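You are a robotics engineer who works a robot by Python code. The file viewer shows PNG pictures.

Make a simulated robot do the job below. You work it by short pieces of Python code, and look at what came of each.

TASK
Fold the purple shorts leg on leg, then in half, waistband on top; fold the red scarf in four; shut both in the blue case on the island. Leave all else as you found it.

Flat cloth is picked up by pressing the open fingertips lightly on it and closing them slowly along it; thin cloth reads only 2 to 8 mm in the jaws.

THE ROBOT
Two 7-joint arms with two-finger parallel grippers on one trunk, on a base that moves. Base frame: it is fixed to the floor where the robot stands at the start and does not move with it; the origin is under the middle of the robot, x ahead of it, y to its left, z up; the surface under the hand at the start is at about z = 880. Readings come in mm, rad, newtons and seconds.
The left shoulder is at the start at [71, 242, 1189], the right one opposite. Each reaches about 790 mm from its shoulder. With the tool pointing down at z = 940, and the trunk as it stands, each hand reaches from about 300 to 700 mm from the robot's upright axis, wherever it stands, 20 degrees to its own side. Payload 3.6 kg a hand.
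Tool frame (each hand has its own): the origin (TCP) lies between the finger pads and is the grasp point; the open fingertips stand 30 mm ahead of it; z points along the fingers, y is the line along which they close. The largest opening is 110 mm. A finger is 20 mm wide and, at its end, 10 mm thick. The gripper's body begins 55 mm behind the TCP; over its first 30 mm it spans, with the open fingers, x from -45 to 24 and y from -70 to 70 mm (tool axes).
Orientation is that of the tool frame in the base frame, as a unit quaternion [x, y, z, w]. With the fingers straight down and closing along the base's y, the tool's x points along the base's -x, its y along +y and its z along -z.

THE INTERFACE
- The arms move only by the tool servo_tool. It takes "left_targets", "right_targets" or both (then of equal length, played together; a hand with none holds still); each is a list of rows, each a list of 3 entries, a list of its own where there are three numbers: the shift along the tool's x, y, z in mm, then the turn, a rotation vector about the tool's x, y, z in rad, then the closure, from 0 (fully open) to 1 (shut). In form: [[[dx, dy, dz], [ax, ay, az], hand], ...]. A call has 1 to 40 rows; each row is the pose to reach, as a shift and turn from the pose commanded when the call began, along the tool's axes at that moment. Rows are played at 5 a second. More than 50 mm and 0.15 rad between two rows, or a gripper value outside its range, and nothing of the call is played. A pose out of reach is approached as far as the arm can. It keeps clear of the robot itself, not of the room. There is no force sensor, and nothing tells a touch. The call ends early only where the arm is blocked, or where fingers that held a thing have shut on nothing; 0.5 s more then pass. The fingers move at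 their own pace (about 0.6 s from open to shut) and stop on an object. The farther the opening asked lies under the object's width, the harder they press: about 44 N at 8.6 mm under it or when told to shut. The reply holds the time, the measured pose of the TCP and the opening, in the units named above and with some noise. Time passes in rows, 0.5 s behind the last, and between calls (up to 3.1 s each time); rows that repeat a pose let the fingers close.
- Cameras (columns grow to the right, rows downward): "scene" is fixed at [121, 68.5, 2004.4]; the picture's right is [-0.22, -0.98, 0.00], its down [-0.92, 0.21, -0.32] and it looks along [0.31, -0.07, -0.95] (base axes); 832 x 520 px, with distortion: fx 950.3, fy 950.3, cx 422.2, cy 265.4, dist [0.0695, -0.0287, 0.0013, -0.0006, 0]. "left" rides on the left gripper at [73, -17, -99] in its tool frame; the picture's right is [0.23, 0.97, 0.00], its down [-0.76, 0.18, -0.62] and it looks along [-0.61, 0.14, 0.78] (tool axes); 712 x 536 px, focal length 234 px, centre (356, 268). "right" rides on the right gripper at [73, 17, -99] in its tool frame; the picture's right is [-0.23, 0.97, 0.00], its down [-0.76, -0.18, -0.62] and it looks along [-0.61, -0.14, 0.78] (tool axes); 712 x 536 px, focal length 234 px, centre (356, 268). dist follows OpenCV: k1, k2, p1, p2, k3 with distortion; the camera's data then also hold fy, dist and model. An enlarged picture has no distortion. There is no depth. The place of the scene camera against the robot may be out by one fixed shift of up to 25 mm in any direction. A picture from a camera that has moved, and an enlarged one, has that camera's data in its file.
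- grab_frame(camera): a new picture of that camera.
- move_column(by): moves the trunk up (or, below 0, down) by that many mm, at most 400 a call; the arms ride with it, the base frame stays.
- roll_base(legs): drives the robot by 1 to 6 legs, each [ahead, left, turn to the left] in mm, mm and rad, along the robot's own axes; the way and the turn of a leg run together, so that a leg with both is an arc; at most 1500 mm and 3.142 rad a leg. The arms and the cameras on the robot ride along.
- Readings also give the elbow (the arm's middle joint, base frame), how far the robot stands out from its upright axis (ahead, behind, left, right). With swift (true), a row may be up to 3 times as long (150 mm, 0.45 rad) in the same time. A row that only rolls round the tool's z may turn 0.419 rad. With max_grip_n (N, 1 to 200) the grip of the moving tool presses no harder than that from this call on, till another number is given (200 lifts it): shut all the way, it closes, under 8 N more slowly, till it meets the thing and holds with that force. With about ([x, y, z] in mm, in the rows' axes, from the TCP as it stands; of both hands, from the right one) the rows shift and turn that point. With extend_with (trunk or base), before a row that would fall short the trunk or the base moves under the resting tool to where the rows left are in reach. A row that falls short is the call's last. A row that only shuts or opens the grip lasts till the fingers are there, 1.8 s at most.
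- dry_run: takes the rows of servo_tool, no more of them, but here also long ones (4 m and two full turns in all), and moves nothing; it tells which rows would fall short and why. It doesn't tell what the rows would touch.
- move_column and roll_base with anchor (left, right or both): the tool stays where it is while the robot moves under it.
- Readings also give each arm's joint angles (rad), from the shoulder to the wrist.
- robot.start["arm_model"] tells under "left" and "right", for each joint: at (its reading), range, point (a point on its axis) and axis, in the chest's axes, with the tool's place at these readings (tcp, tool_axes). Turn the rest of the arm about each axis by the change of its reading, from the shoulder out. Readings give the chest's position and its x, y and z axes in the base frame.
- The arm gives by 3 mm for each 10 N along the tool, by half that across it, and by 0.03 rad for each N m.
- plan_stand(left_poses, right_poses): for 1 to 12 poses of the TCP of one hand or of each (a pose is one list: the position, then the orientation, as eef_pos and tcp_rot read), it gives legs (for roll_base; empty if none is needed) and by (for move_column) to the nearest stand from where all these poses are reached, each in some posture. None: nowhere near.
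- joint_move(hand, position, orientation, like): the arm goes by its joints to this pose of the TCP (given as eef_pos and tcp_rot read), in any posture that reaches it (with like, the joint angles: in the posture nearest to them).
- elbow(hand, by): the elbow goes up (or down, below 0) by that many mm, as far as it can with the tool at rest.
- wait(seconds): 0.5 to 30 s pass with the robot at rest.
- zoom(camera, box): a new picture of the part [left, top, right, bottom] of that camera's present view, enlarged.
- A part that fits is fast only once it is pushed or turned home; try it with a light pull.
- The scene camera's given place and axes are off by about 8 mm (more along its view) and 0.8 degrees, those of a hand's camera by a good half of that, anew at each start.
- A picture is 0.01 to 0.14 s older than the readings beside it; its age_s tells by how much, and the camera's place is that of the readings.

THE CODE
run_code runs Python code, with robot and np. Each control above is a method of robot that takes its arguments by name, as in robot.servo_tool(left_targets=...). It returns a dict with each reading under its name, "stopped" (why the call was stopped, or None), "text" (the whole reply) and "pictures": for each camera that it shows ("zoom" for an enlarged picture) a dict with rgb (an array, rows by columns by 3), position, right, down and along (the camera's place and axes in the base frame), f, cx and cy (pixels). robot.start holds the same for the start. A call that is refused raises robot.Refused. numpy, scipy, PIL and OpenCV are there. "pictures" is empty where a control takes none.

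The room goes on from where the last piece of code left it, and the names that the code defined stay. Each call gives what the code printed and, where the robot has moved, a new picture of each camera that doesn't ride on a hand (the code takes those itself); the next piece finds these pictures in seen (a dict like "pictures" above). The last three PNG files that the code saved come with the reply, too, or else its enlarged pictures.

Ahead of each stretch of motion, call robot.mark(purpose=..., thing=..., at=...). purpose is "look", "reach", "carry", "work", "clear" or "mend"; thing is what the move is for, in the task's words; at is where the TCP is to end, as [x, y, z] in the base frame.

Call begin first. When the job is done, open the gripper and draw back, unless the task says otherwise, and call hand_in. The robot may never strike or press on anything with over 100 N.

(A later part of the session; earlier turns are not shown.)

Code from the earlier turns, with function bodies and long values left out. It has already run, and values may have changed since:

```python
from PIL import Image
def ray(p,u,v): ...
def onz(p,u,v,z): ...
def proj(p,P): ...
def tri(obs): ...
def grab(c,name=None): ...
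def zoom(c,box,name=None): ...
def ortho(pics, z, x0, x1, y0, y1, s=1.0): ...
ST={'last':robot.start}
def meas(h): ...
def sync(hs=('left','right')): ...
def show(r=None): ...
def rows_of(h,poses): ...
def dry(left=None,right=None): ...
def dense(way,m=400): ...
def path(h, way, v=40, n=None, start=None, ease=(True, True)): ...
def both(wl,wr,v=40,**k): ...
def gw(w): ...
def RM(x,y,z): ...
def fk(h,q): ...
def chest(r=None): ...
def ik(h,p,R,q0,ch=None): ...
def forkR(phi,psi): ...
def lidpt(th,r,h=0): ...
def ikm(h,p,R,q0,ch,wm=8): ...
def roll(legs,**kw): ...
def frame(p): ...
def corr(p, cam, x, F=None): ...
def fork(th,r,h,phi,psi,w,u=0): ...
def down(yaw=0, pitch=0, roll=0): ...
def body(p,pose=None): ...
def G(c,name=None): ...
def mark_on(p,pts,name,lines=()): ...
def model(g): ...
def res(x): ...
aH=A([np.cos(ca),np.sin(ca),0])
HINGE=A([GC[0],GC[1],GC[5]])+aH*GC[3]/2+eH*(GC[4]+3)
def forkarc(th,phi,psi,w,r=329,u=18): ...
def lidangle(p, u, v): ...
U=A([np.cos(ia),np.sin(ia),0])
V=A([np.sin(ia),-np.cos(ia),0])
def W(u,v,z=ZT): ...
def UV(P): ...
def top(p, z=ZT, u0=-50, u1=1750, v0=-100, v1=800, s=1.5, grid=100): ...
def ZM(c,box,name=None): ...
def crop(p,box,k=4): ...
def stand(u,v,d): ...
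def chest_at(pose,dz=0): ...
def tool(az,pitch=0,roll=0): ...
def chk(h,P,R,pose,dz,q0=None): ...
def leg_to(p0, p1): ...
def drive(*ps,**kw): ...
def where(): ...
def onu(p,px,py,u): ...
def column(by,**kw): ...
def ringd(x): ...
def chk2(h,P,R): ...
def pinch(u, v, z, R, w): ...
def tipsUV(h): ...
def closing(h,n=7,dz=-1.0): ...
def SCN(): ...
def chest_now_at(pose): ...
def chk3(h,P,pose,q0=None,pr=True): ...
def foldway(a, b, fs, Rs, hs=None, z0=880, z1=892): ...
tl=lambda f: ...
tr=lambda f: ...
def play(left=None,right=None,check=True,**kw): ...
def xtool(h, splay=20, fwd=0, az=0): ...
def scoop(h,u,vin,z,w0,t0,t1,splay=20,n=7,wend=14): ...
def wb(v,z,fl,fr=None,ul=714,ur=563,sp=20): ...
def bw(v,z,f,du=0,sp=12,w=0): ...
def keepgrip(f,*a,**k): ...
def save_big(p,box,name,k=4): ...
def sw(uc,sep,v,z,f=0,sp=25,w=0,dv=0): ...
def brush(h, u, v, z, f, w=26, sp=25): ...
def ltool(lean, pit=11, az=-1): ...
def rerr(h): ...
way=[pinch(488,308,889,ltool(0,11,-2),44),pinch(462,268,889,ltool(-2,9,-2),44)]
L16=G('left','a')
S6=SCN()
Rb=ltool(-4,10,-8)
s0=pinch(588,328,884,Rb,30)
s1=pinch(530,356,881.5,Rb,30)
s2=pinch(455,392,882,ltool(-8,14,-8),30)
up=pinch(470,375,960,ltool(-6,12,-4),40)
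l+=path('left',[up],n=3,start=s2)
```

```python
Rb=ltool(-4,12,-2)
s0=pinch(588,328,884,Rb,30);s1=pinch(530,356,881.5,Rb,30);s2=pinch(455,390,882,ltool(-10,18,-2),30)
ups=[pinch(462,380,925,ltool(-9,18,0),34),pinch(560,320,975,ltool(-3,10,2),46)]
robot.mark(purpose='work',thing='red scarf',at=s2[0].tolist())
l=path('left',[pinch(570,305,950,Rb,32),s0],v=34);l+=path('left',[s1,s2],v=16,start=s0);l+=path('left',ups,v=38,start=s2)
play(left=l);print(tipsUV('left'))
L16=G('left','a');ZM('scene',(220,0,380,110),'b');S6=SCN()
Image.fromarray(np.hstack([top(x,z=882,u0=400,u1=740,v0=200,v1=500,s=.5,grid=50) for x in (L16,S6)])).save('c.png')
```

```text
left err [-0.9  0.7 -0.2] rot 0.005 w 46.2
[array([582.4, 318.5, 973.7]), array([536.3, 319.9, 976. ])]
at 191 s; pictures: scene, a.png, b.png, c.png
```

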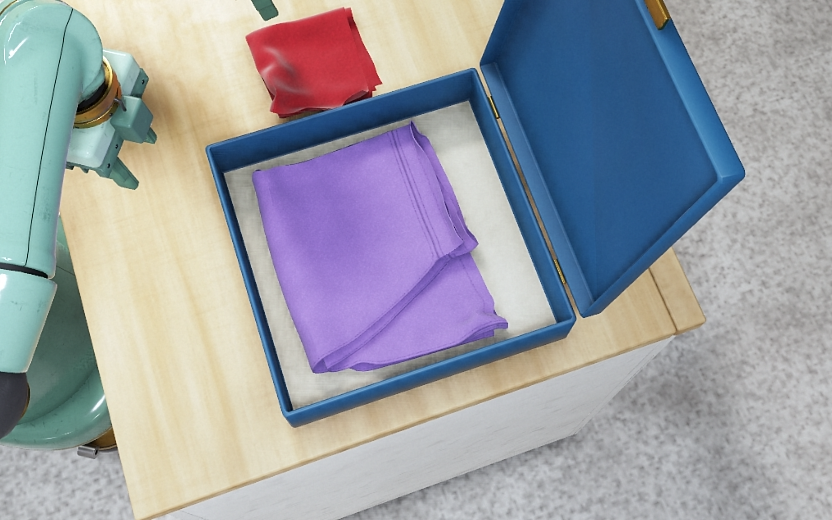

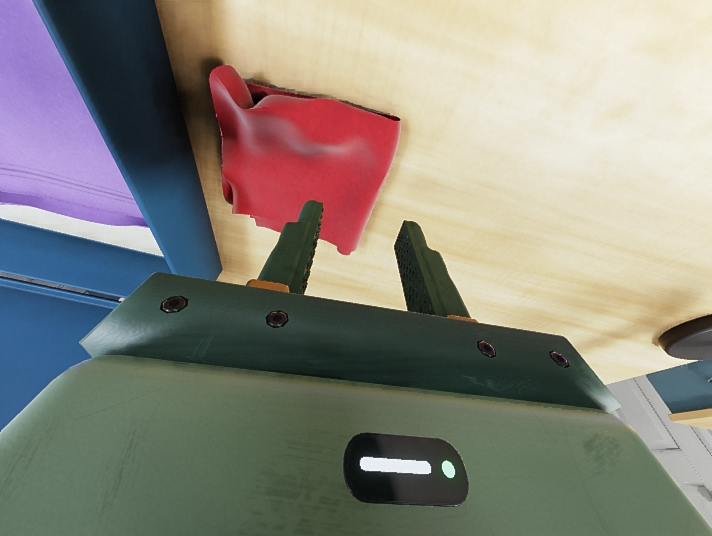

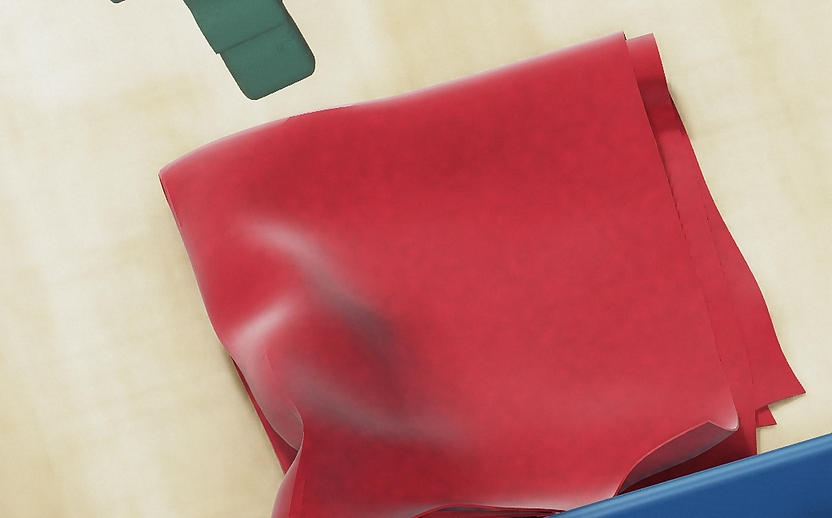

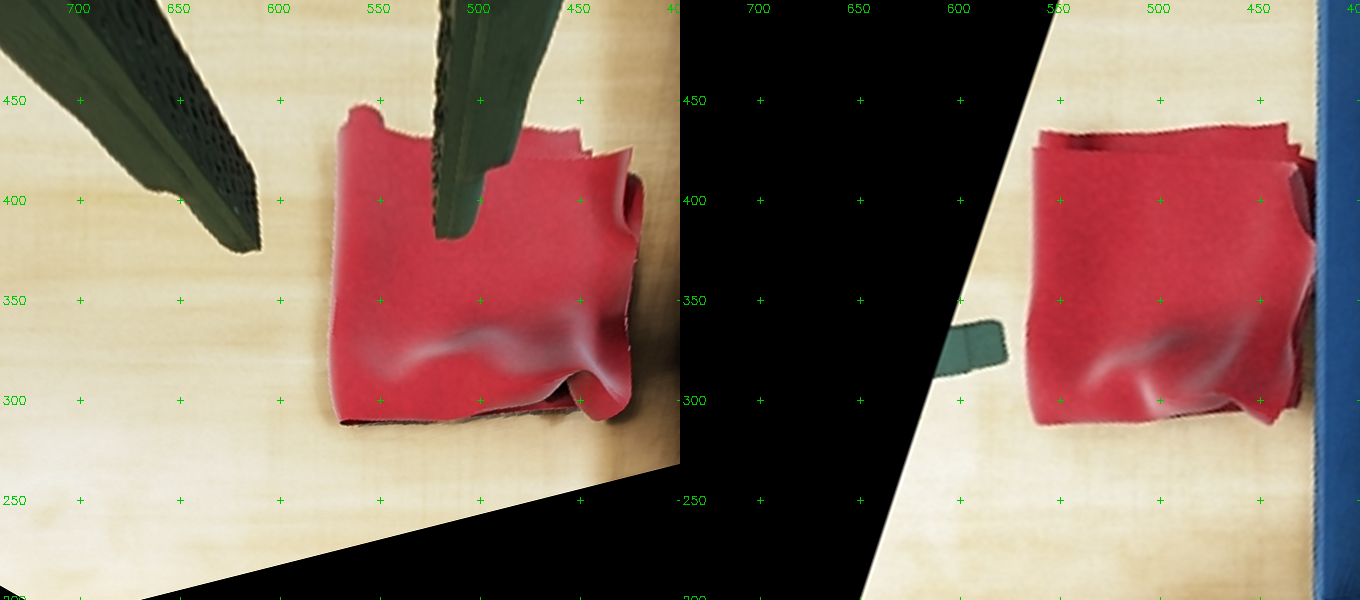

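```python
RP=ltool(-.6,1,3)
pl=pinch(556,360,874.5,RP,52)
robot.mark(purpose='reach',thing='red scarf',at=pl[0].tolist())
play(left=path('left',[pinch(557,358,915,RP,52),pl],v=24));print(tipsUV('left'),rerr('left'))
a=ZM('left',(200,90,520,330))
play(left=closing('left',8,0));print(tipsUV('left'))
b=ZM('left',(200,90,520,330))
Image.fromarray(np.hstack([a['rgb'],b['rgb']])).save('a.png')
```

```text
left err [-0.6  0.4  2.7] rot 0.004 w 52.5
[array([581.6, 358.1, 876.8]), array([529.2, 360.7, 877.5])] [ 2.7 -1.8  2.7]
left err [-0.5  0.2  3.2] rot 0.003 w 10.0
[array([560.5, 359.4, 877.6]), array([550.5, 359.9, 877.7])]
at 197 s; pictures: scene, a.png
```

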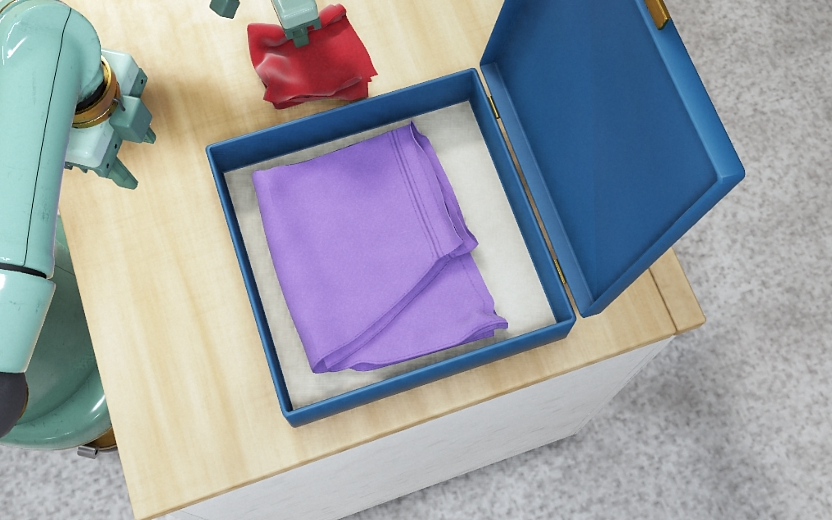

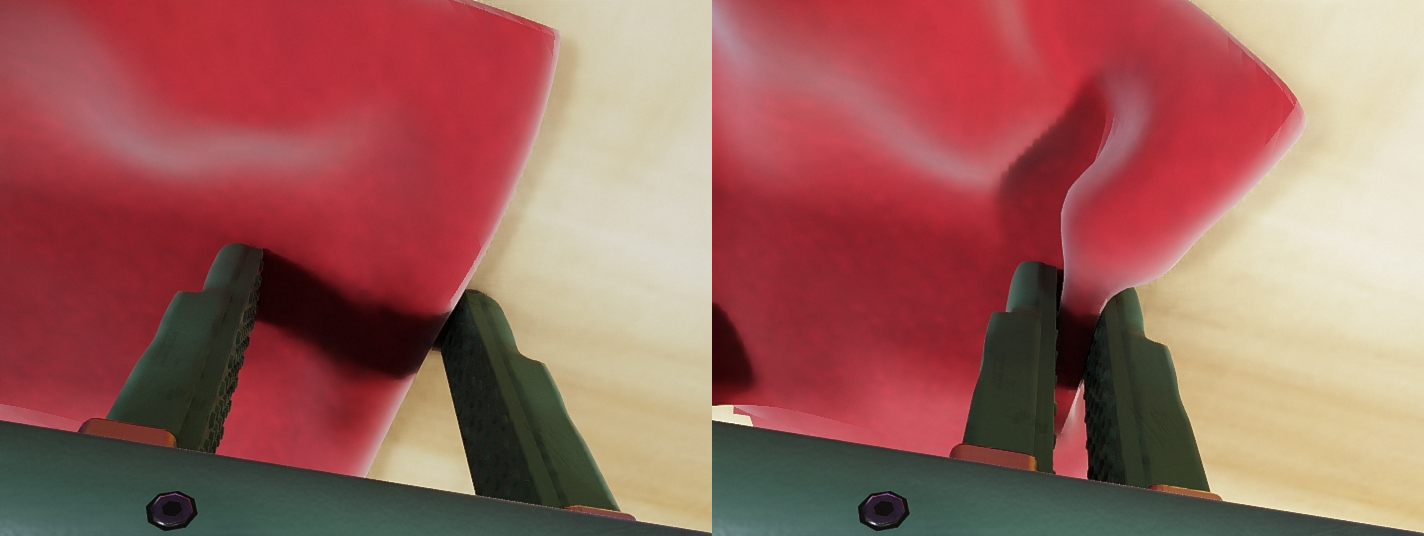

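```python
way=[pinch(550,357,925,ltool(0,5,3),0),pinch(530,350,1000,ltool(0,9,2),0),pinch(535,340,1112,ltool(0,11,1),0)]
robot.mark(purpose='carry',thing='red scarf',at=way[-1][0].tolist())
play(left=path('left',way,v=32));print(tipsUV('left'))
L16=G('left','a');ZM('scene',(180,0,420,150),'b');R16=G('right','c')
```

```text
Traceback (most recent call last):
  File "code90", line 4, in <module>
    play(left=path('left',way,v=32));print(tipsUV('left'))
    ~~~~^^^^^^^^^^^^^^^^^^^^^^^^^^^^
  File "code36", line 9, in play
    if 'every row is in reach' not in t: raise RuntimeError('not played: '+t)
                                         ^^^^^^^^^^^^^^^^^^^^^^^^^^^^^^^^^^^^
RuntimeError: not played: left hand would fall short: row 9, 10 (row 9: joint 7 at its end (1 is at the shoulder); short by 20.0 mm and 0.017 rad; another posture of the arm reaches the last pose; with extend_with the robot looks for a place from which the rows are in reach)
at 197 s; pictures: scene
```

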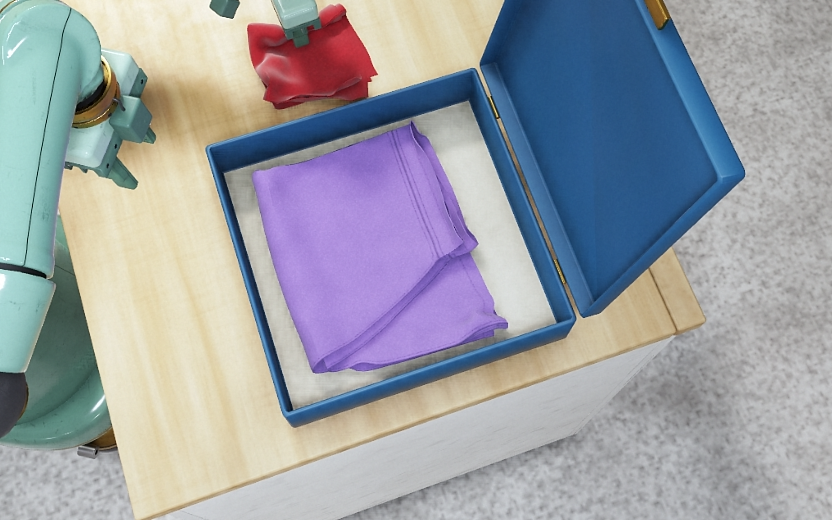

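```python
way=[pinch(550,357,925,ltool(0,3,3),0),pinch(535,345,1000,ltool(0,5,4),0),pinch(555,292,1112,ltool(0,6,5),0)]
robot.mark(purpose='carry',thing='red scarf',at=way[-1][0].tolist())
play(left=path('left',way,v=32));print(tipsUV('left'))
L16=G('left','a');ZM('scene',(140,0,380,150),'b');R16=G('right','c')
```

```text
left err [0.1 0.4 0.2] rot 0.004 w 9.2
[array([ 559.8,  291.1, 1112.2]), array([ 550.7,  291.9, 1112.1])]
at 201 s; pictures: scene, a.png, b.png, c.png
```

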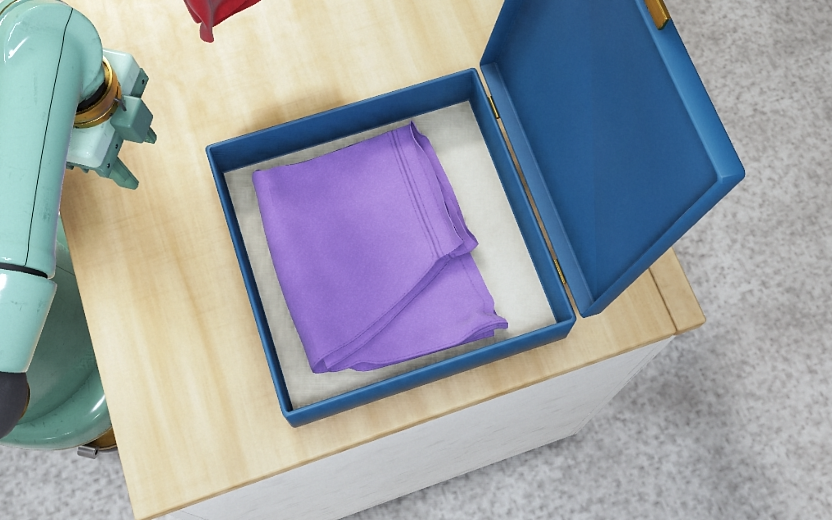

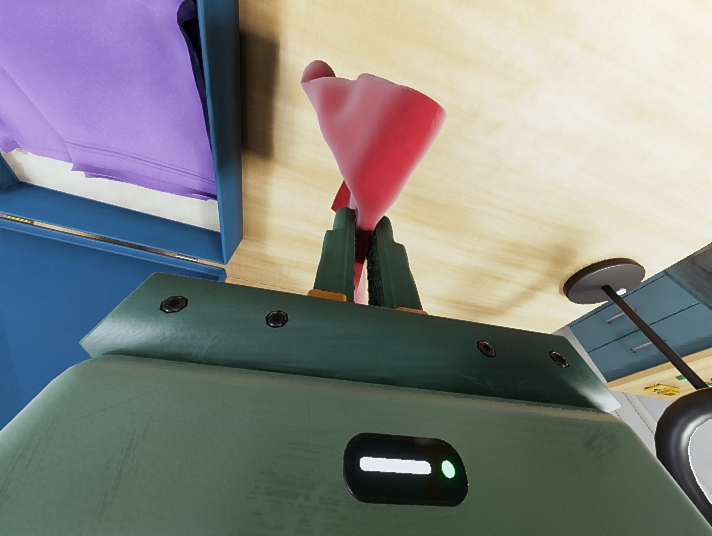

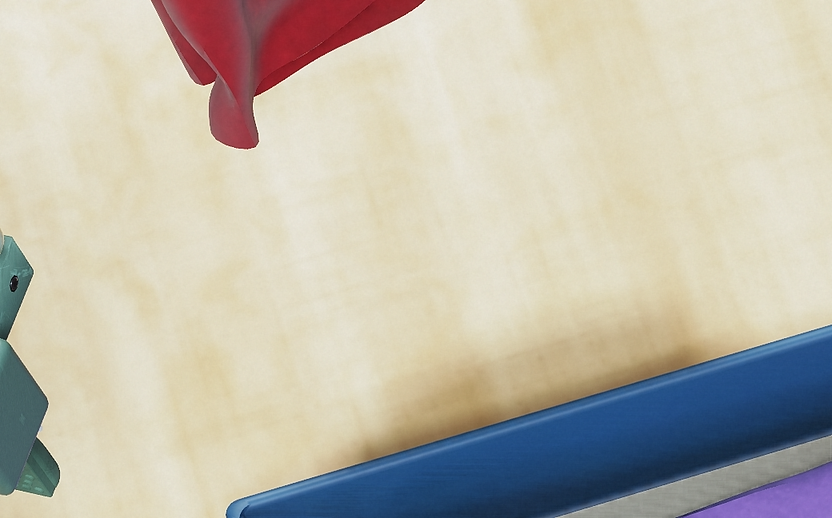

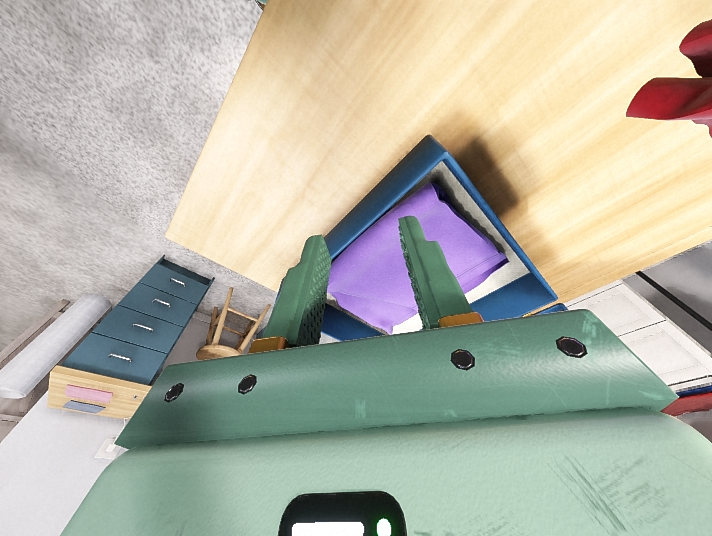

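```python
robot.mark(purpose='carry',thing='red scarf',at=W(160,298,1142).tolist())
drive(stand(125,-290,0));print(tipsUV('left'))
L16=G('left','a');S7=SCN();ZM('scene',(200,120,520,400),'b')
Image.fromarray(np.hstack([top(x,z=953,u0=-50,u1=500,v0=80,v1=620,s=.9,grid=50) for x in (L16,S7)])).save('c.png')
```

```text
stopped: None | t 203.5 | base [339.1, 645.7, -1.437] | chest [351.2, 568.7, 1111.6] [0.1316, -0.9657, -0.2238] [-225.0, 538.0]
  left [450.8, 70.9, 1142.4] [0.625, 0.779, -0.032, 0.041] w 9.2 elbow [617.0, 313.9, 1267.0] q [2.354, 0.054, -1.803, 0.951, -1.796, 2.075, -2.896]
  right [203.8, 199.5, 1120.5] [0.855, 0.517, -0.03, 0.018] w 43.3 elbow [-60.1, 312.0, 1269.0] q [2.557, 0.778, -1.803, 1.979, -1.721, 2.054, -2.058]
stand u,v,d [ 125.7 -284.4] 0.1
[array([ 165.3,  295.4, 1111.8]), array([ 156.1,  296.2, 1111.8])]
at 205 s; pictures: scene, a.png, b.png, c.png
```

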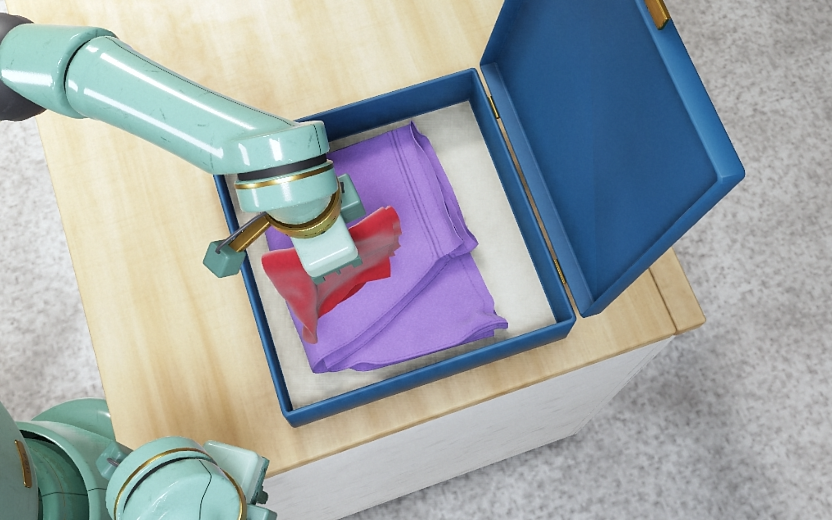

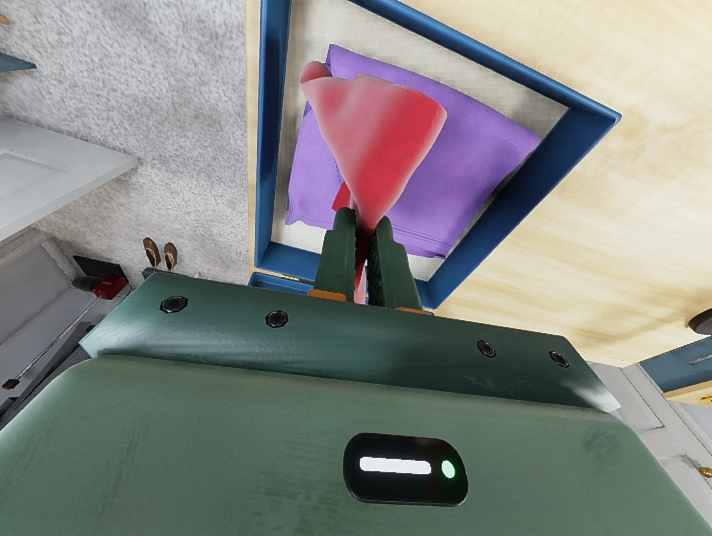

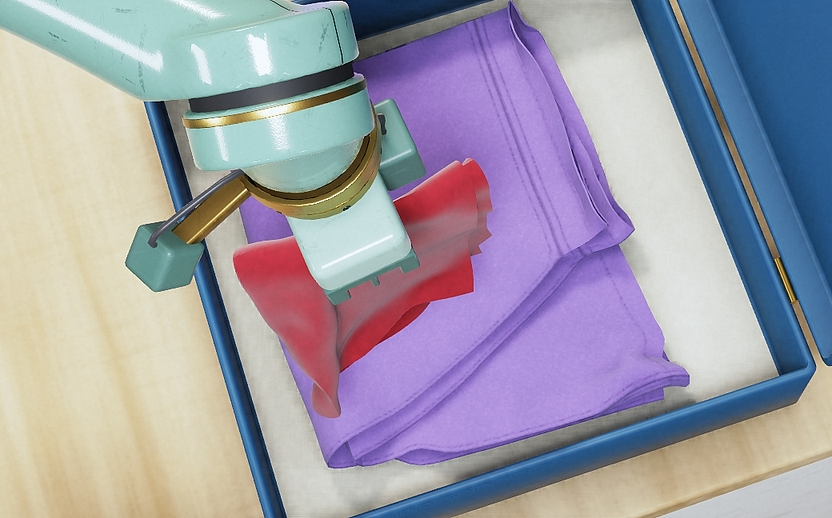

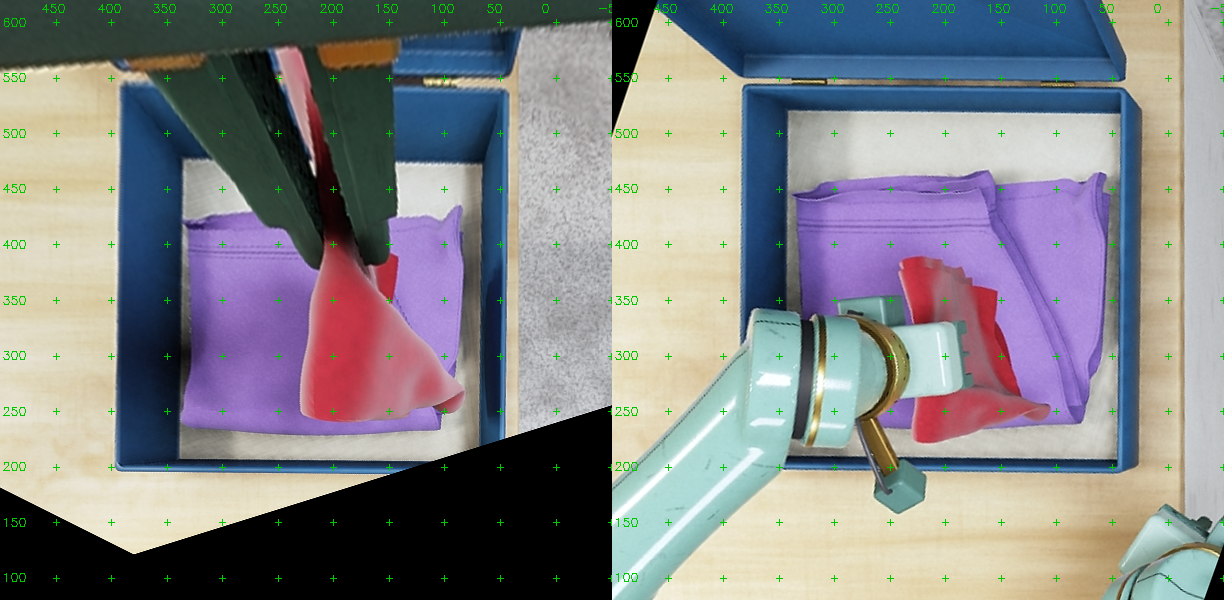

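```python
way=[pinch(140,335,1060,ltool(0,7,5),0),pinch(150,338,1028,ltool(-4,7,4),0),pinch(190,338,990,ltool(-10,7,3),0),pinch(238,338,950,ltool(-15,7,3),0),pinch(278,338,920,ltool(-18,7,3),0)]
robot.mark(purpose='carry',thing='red scarf',at=way[-1][0].tolist())
play(left=path('left',way,v=24));print(tipsUV('left'))
L16=G('left','a');S7=SCN();ZM('scene',(200,120,520,400),'b')
```

```text
left err [-0.3 -1.   0.6] rot 0.004 w 9.6
[array([282.2, 338.8, 919.2]), array([273. , 339.2, 922.1])]
at 209 s; pictures: scene, a.png, b.png
```

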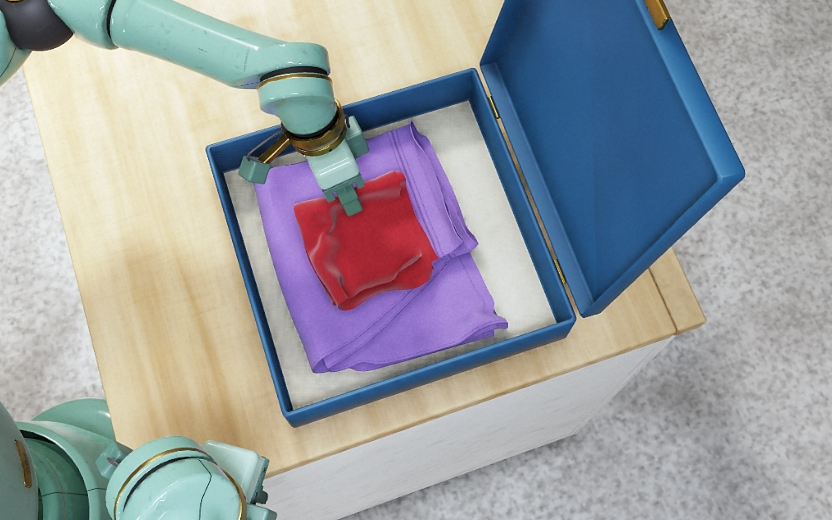

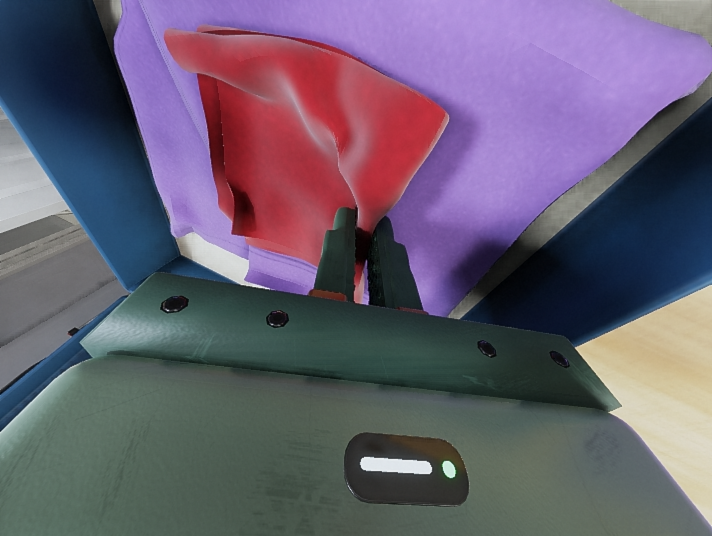

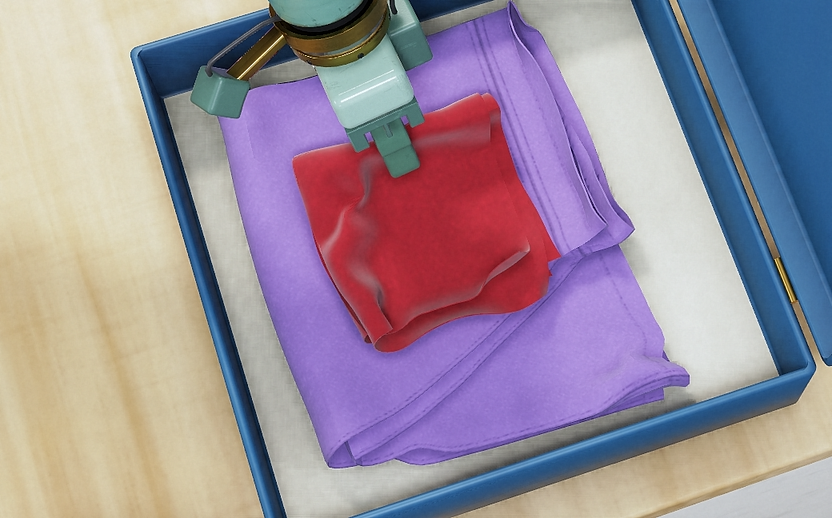

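```python
d0=pinch(286,338,909,ltool(-12,7,3),0);o=pinch(306,338,910,ltool(-4,7,4),54)
ups=[pinch(318,335,945,ltool(-3,8,4),54),pinch(290,230,1060,ltool(-2,8,6),54)]
robot.mark(purpose='clear',thing='red scarf',at=ups[-1][0].tolist())
l=path('left',[d0],n=2);l+=path('left',[o],n=4,start=d0);l+=path('left',ups,v=36,start=o)
play(left=l);show()
L16=G('left','a');S7=SCN();Z22=ZM('scene',(240,110,520,380),'b')
Image.fromarray(np.hstack([top(x,z=908,u0=40,u1=400,v0=190,v1=550,s=.5,grid=50) for x in (L16,Z22)])).save('c.png')
```

```text
left err [-0.2  0.2  0.9] rot 0.005 w 54.4
stopped: None | t 212.3 | base [339.5, 645.8, -1.437] | chest [350.7, 568.8, 1111.6] [0.1317, -0.9657, -0.2236] [-225.0, 538.0]
  left [571.4, 153.0, 1091.8] [0.617, 0.784, -0.058, 0.042] w 54.4 elbow [783.9, 375.1, 1243.1] q [2.347, 0.634, -1.759, 1.709, -1.836, 1.901, -2.602]
  right [203.2, 199.6, 1120.5] [0.855, 0.517, -0.03, 0.018] w 43.3 elbow [-58.9, 312.0, 1269.1] q [2.557, 0.778, -1.805, 1.979, -1.721, 2.054, -2.058]
at 212 s; pictures: scene, a.png, b.png, c.png
```

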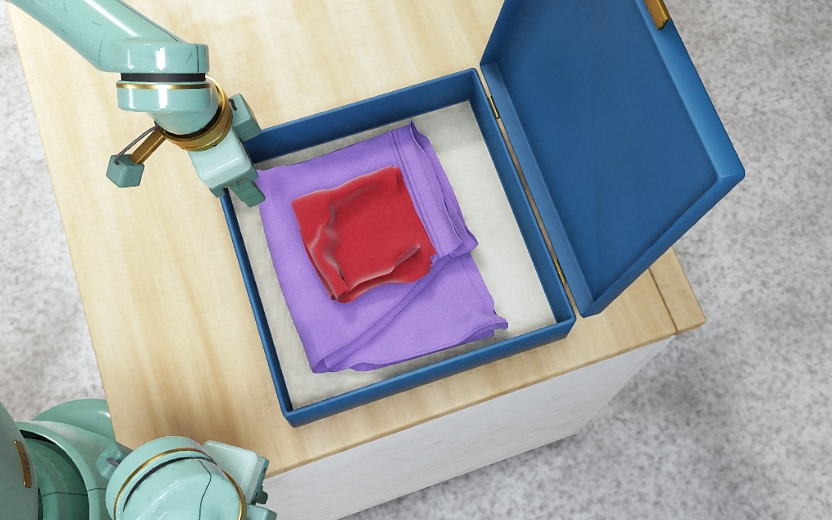

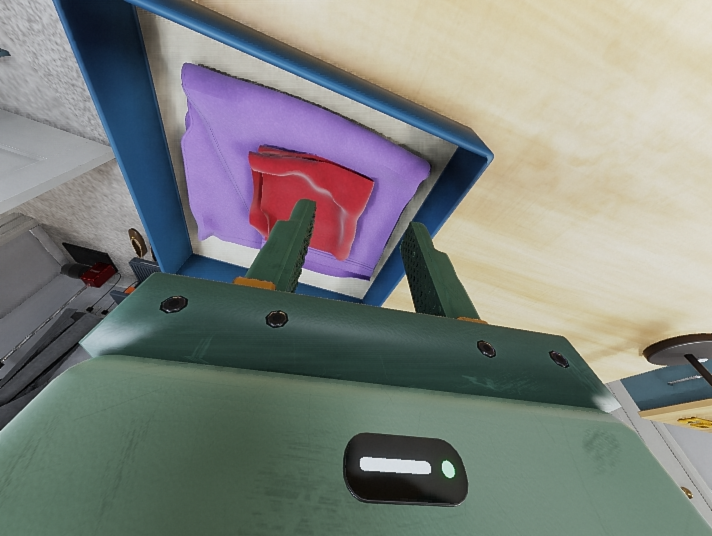

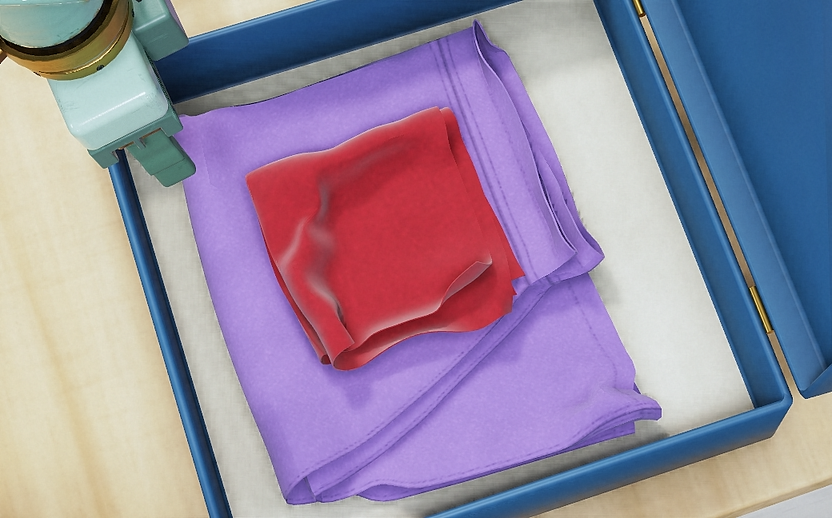

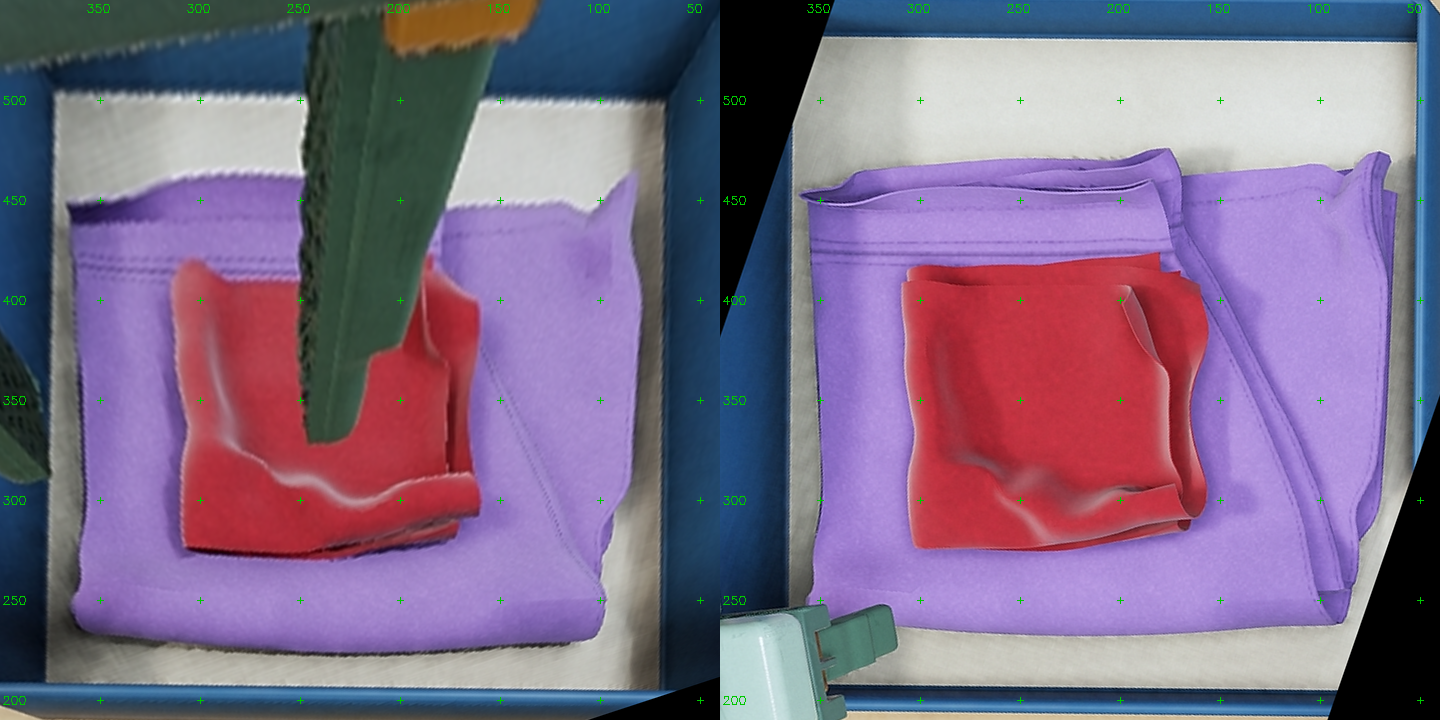

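```python
hd=ST['last']['robot x, y, heading'][2]
RT=(body([290,-400,1060]),down(hd-0.9,0.0),gw(44))
robot.mark(purpose='reach',thing='lid of the blue case',at=lidpt(100,390).tolist())
play(right=path('right',[RT],v=42))
drive(stand(-30,-322,10),stand(-328,-40,76),stand(-314,426,76))
column(80);where()
L17=G('left','a');R17=G('right','b');print(tipsUV('left'))
Image.fromarray(top(L17,z=953.7,u0=-50,u1=500,v0=80,v1=620,s=.9,grid=50)).save('c.png')
```

```text
right err [-0.8  0.7 -0.2] rot 0.006 w 43.3
stopped: None | t 221.7 | base [-3.2, -105.1, -0.117] | chest [79.6, -117.4, 1111.7] [0.9681, -0.1128, -0.2237] [-225.0, 538.0]
  left [537.5, -7.1, 1091.6] [0.008, 0.997, -0.016, 0.07] w 54.4 elbow [375.0, 252.8, 1244.0] q [2.349, 0.628, -1.763, 1.709, -1.841, 1.904, -2.602]
  right [242.6, -540.4, 1059.5] [0.486, 0.874, 0.001, 0.0] w 43.3 elbow [26.9, -668.9, 1105.9] q [2.36, 1.686, -1.497, 2.344, -2.405, 2.827, -2.744]
stand u,v,d [-312.1  415. ] 75.8
stopped: None | t 223.2 | base [-3.3, -104.8, -0.115] | chest [51.2, -113.1, 1191.7] [0.9829, -0.1145, -0.1441] [-305.0, 458.0]
  left [537.8, -6.8, 1170.1] [0.008, 0.997, -0.016, 0.071] w 54.4 elbow [352.0, 240.9, 1330.0] q [2.276, 0.571, -1.831, 1.587, -1.801, 1.85, -2.662]
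  right [243.2, -539.4, 1138.9] [0.485, 0.875, 0.001, -0.002] w 43.3 elbow [-0.9, -663.1, 1232.9] q [0.974, 1.716, -0.344, 2.272, -2.063, 2.389, -2.464]
stand u,v,d [-312.2  414.7] 75.9
[array([ 236.4,  361.9, 1138.3]), array([ 228.3,  415.6, 1140. ])]
at 223 s; pictures: scene, a.png, b.png, c.png
```

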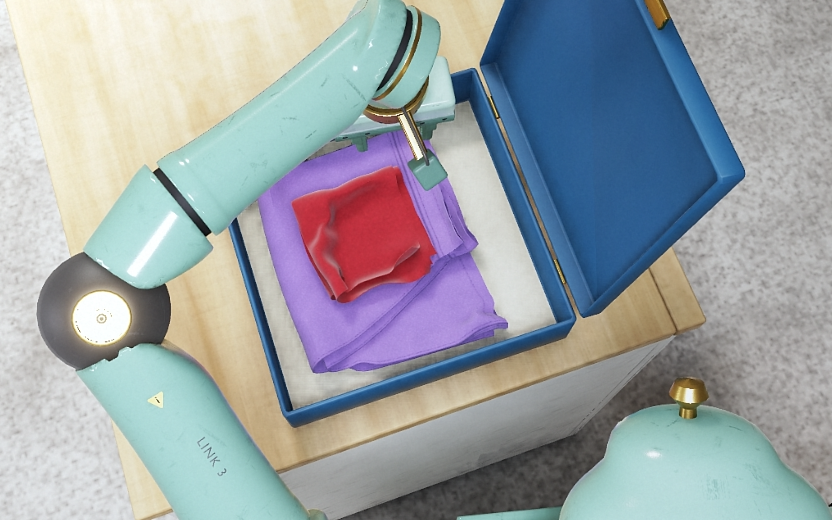

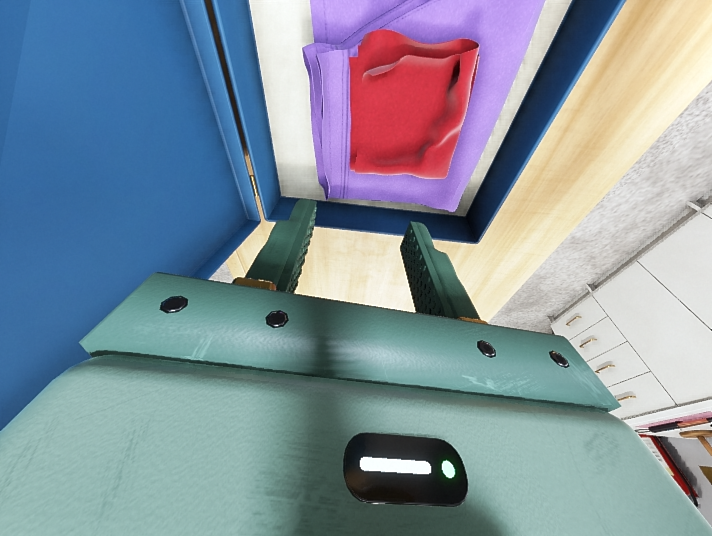

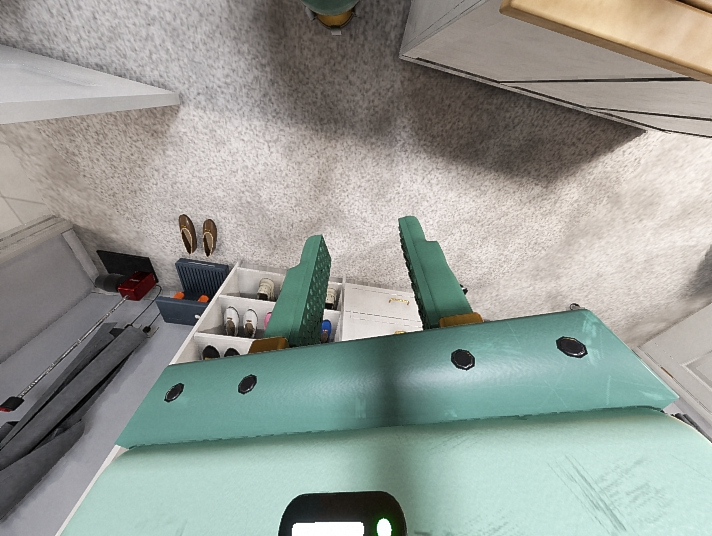

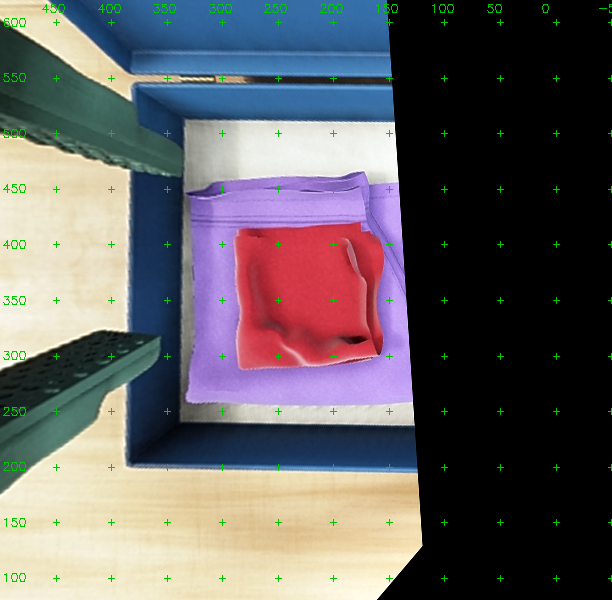

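```python
Z23=ZM('left',(290,10,510,220),'a');Z24=ZM('scene',(280,150,460,320),'b')
for n,(a_,b_) in dict(top=((418,244),(364,76)),c3=((431,266),(359,45))).items():
    X,e=tri([(SCN(),*a_),(L17,*b_)]);print(n,UV(X),e)
HINGE0=HINGE.copy();HINGE=HINGE0+3*U+5*V
def fk2(th,r,h,phi,w,psi=30,u=10): return fork(th,r,h,phi,psi,w,u)
PRE=fk2(100,385,-22,74,76);INS=fk2(100,322,-12,76,66)
way=[fk2(72,380,-20,74,70,psi=20),fk2(88,400,-22,73,76),PRE]
l=path('left',way,v=40);l2=path('left',[INS],v=20,start=PRE)
print(len(l),dry(left=l+l2)['text'])
```

```text
top [193.1 404.6 924.8] [0.6, 0.6]
c3 [169.7 413.5 899.3] [0.5, 0.5]
12 every row is in reach
at 223 s; pictures: scene, a.png, b.png
```

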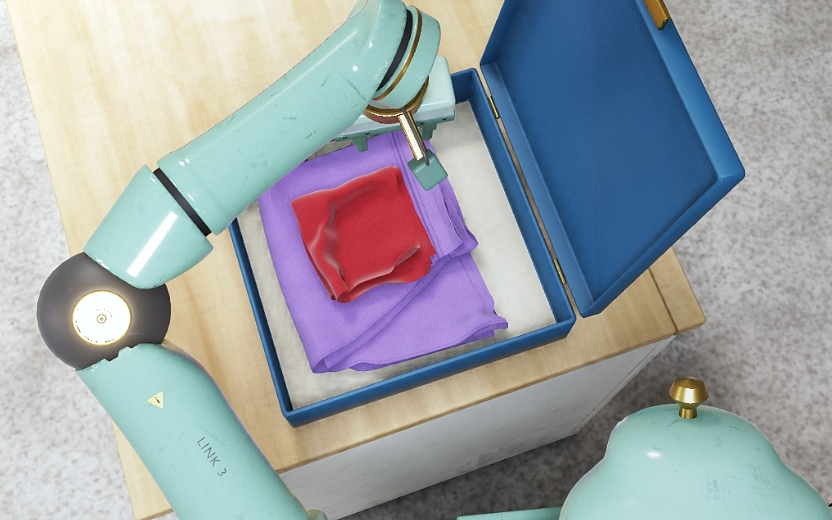

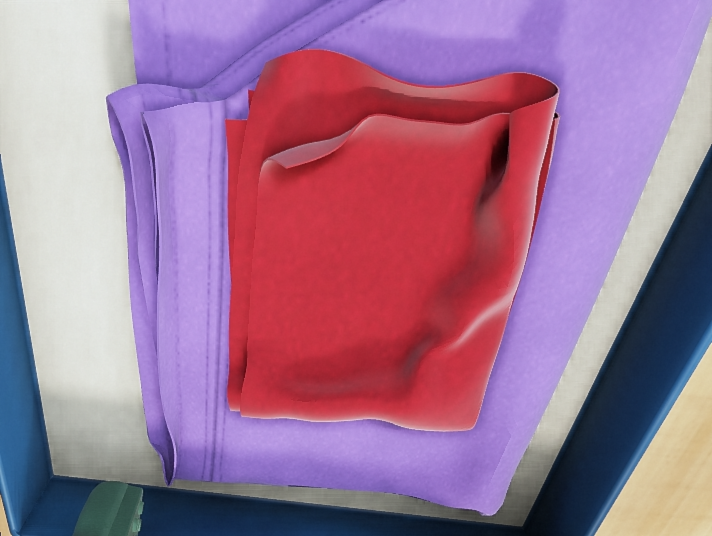

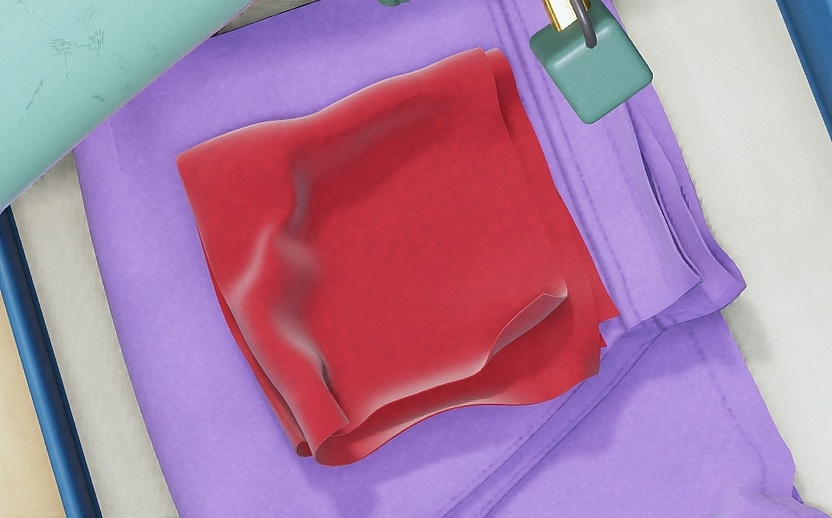

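```python
Rk=tool(84,6)
s0=pinch(222,391,905,Rk,10);s1=pinch(185,396,902.5,Rk,10);s2=pinch(150,401,901,Rk,10)
upk=pinch(175,385,1010,tool(84,6),30)
robot.mark(purpose='work',thing='red scarf',at=s2[0].tolist())
l=path('left',[pinch(232,390,960,Rk,10),s0],v=36);l+=path('left',[s1,s2],v=13,start=s0);l+=path('left',[pinch(150,398,935,Rk,10),upk],v=36,start=s2)
play(left=l);print(tipsUV('left'))
L18=G('left','a');Z24=ZM('scene',(280,150,460,320),'b')
Image.fromarray(top(L18,z=903,u0=100,u1=360,v0=240,v1=500,s=.4,grid=50)).save('c.png')
```

```text
left err [-1.1  0.8  1.8] rot 0.007 w 30.3
[array([ 175.9,  369. , 1011.8]), array([ 172.6,  399.1, 1011.9])]
at 228 s; pictures: scene, a.png, b.png, c.png
```

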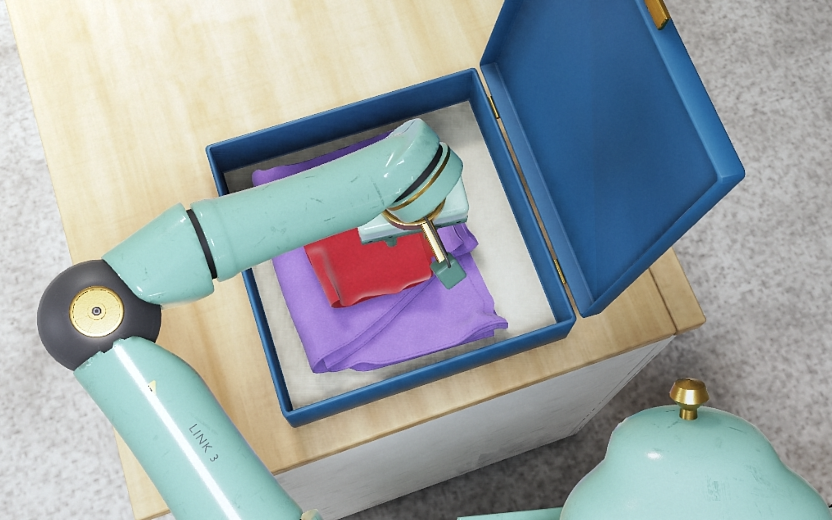

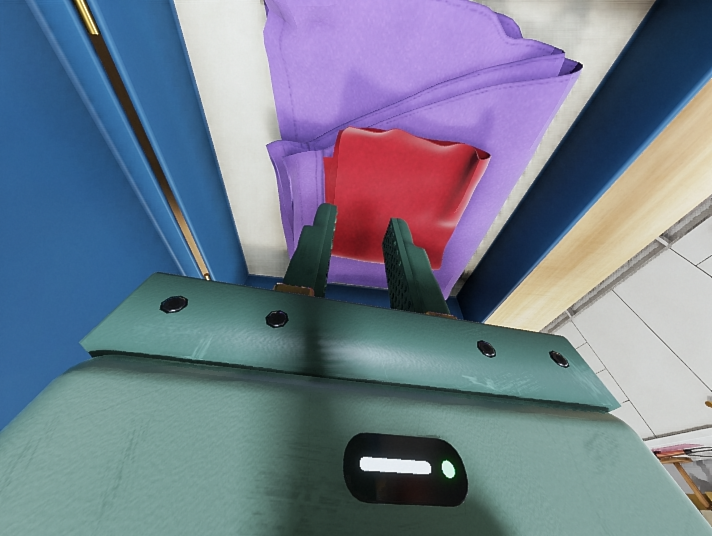

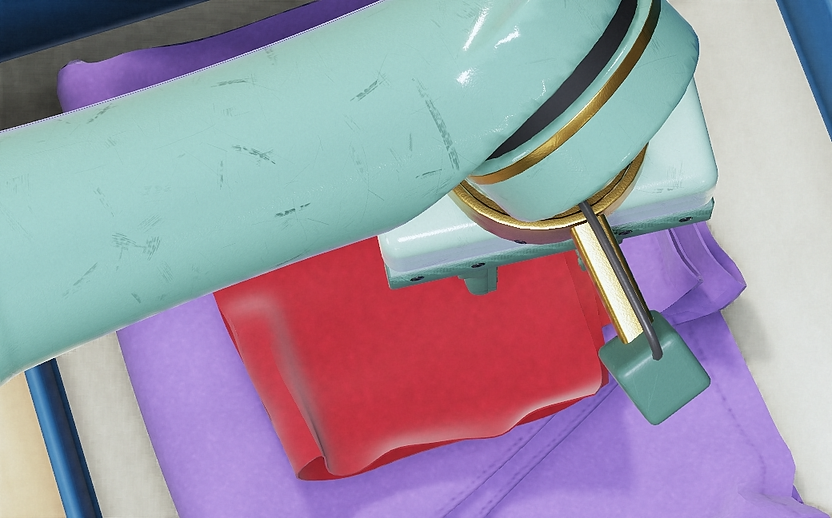

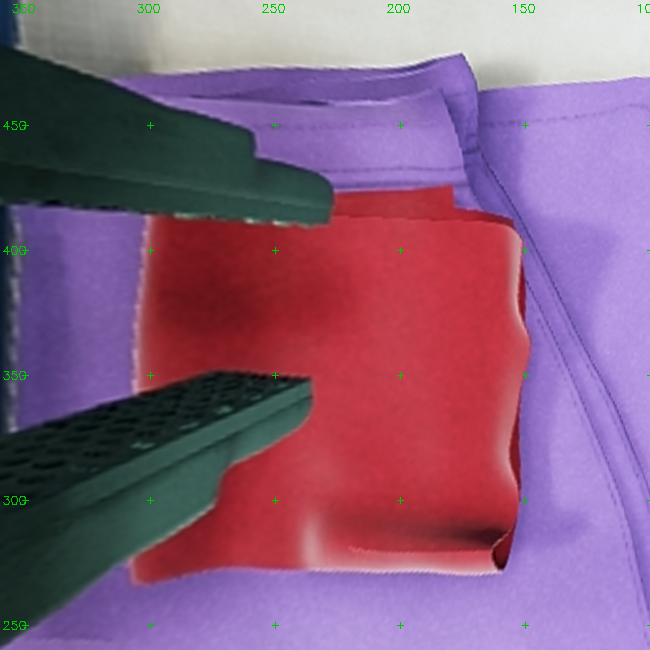

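```python
way=[pinch(205,375,1160,tool(88,14,-5),56),fk2(72,380,-20,74,72,psi=24),fk2(88,402,-22,73,76),PRE]
robot.mark(purpose='reach',thing='lid of the blue case',at=PRE[0].tolist())
play(left=path('left',way,v=42));show()
L19=G('left')
mark_on(L19,[lidpt(99.6,367,14)+aH*29,lidpt(99.6,367,14)-aH*29,lidpt(99.6,349,27)+aH*172,lidpt(99.6,349,0)+aH*172,lidpt(99.6,349,27)-aH*60,lidpt(99.6,349,0)-aH*60],'a')
```

```text
left err [-0.   0.2  1.2] rot 0.007 w 74.4
stopped: None | t 231.5 | base [-3.3, -104.8, -0.115] | chest [50.5, -113.6, 1191.6] [0.983, -0.1145, -0.1435] [-305.0, 458.0]
  left [537.3, -242.0, 1373.4] [-0.095, 0.953, -0.119, 0.261] w 74.4 elbow [299.9, 8.0, 1398.0] q [2.499, -0.206, -1.696, 0.658, -1.833, 1.876, -2.531]
  right [242.3, -539.9, 1139.4] [0.485, 0.875, 0.001, -0.002] w 43.3 elbow [-2.2, -663.0, 1232.9] q [0.977, 1.714, -0.344, 2.272, -2.065, 2.391, -2.466]
at 232 s; pictures: scene, a.png
```

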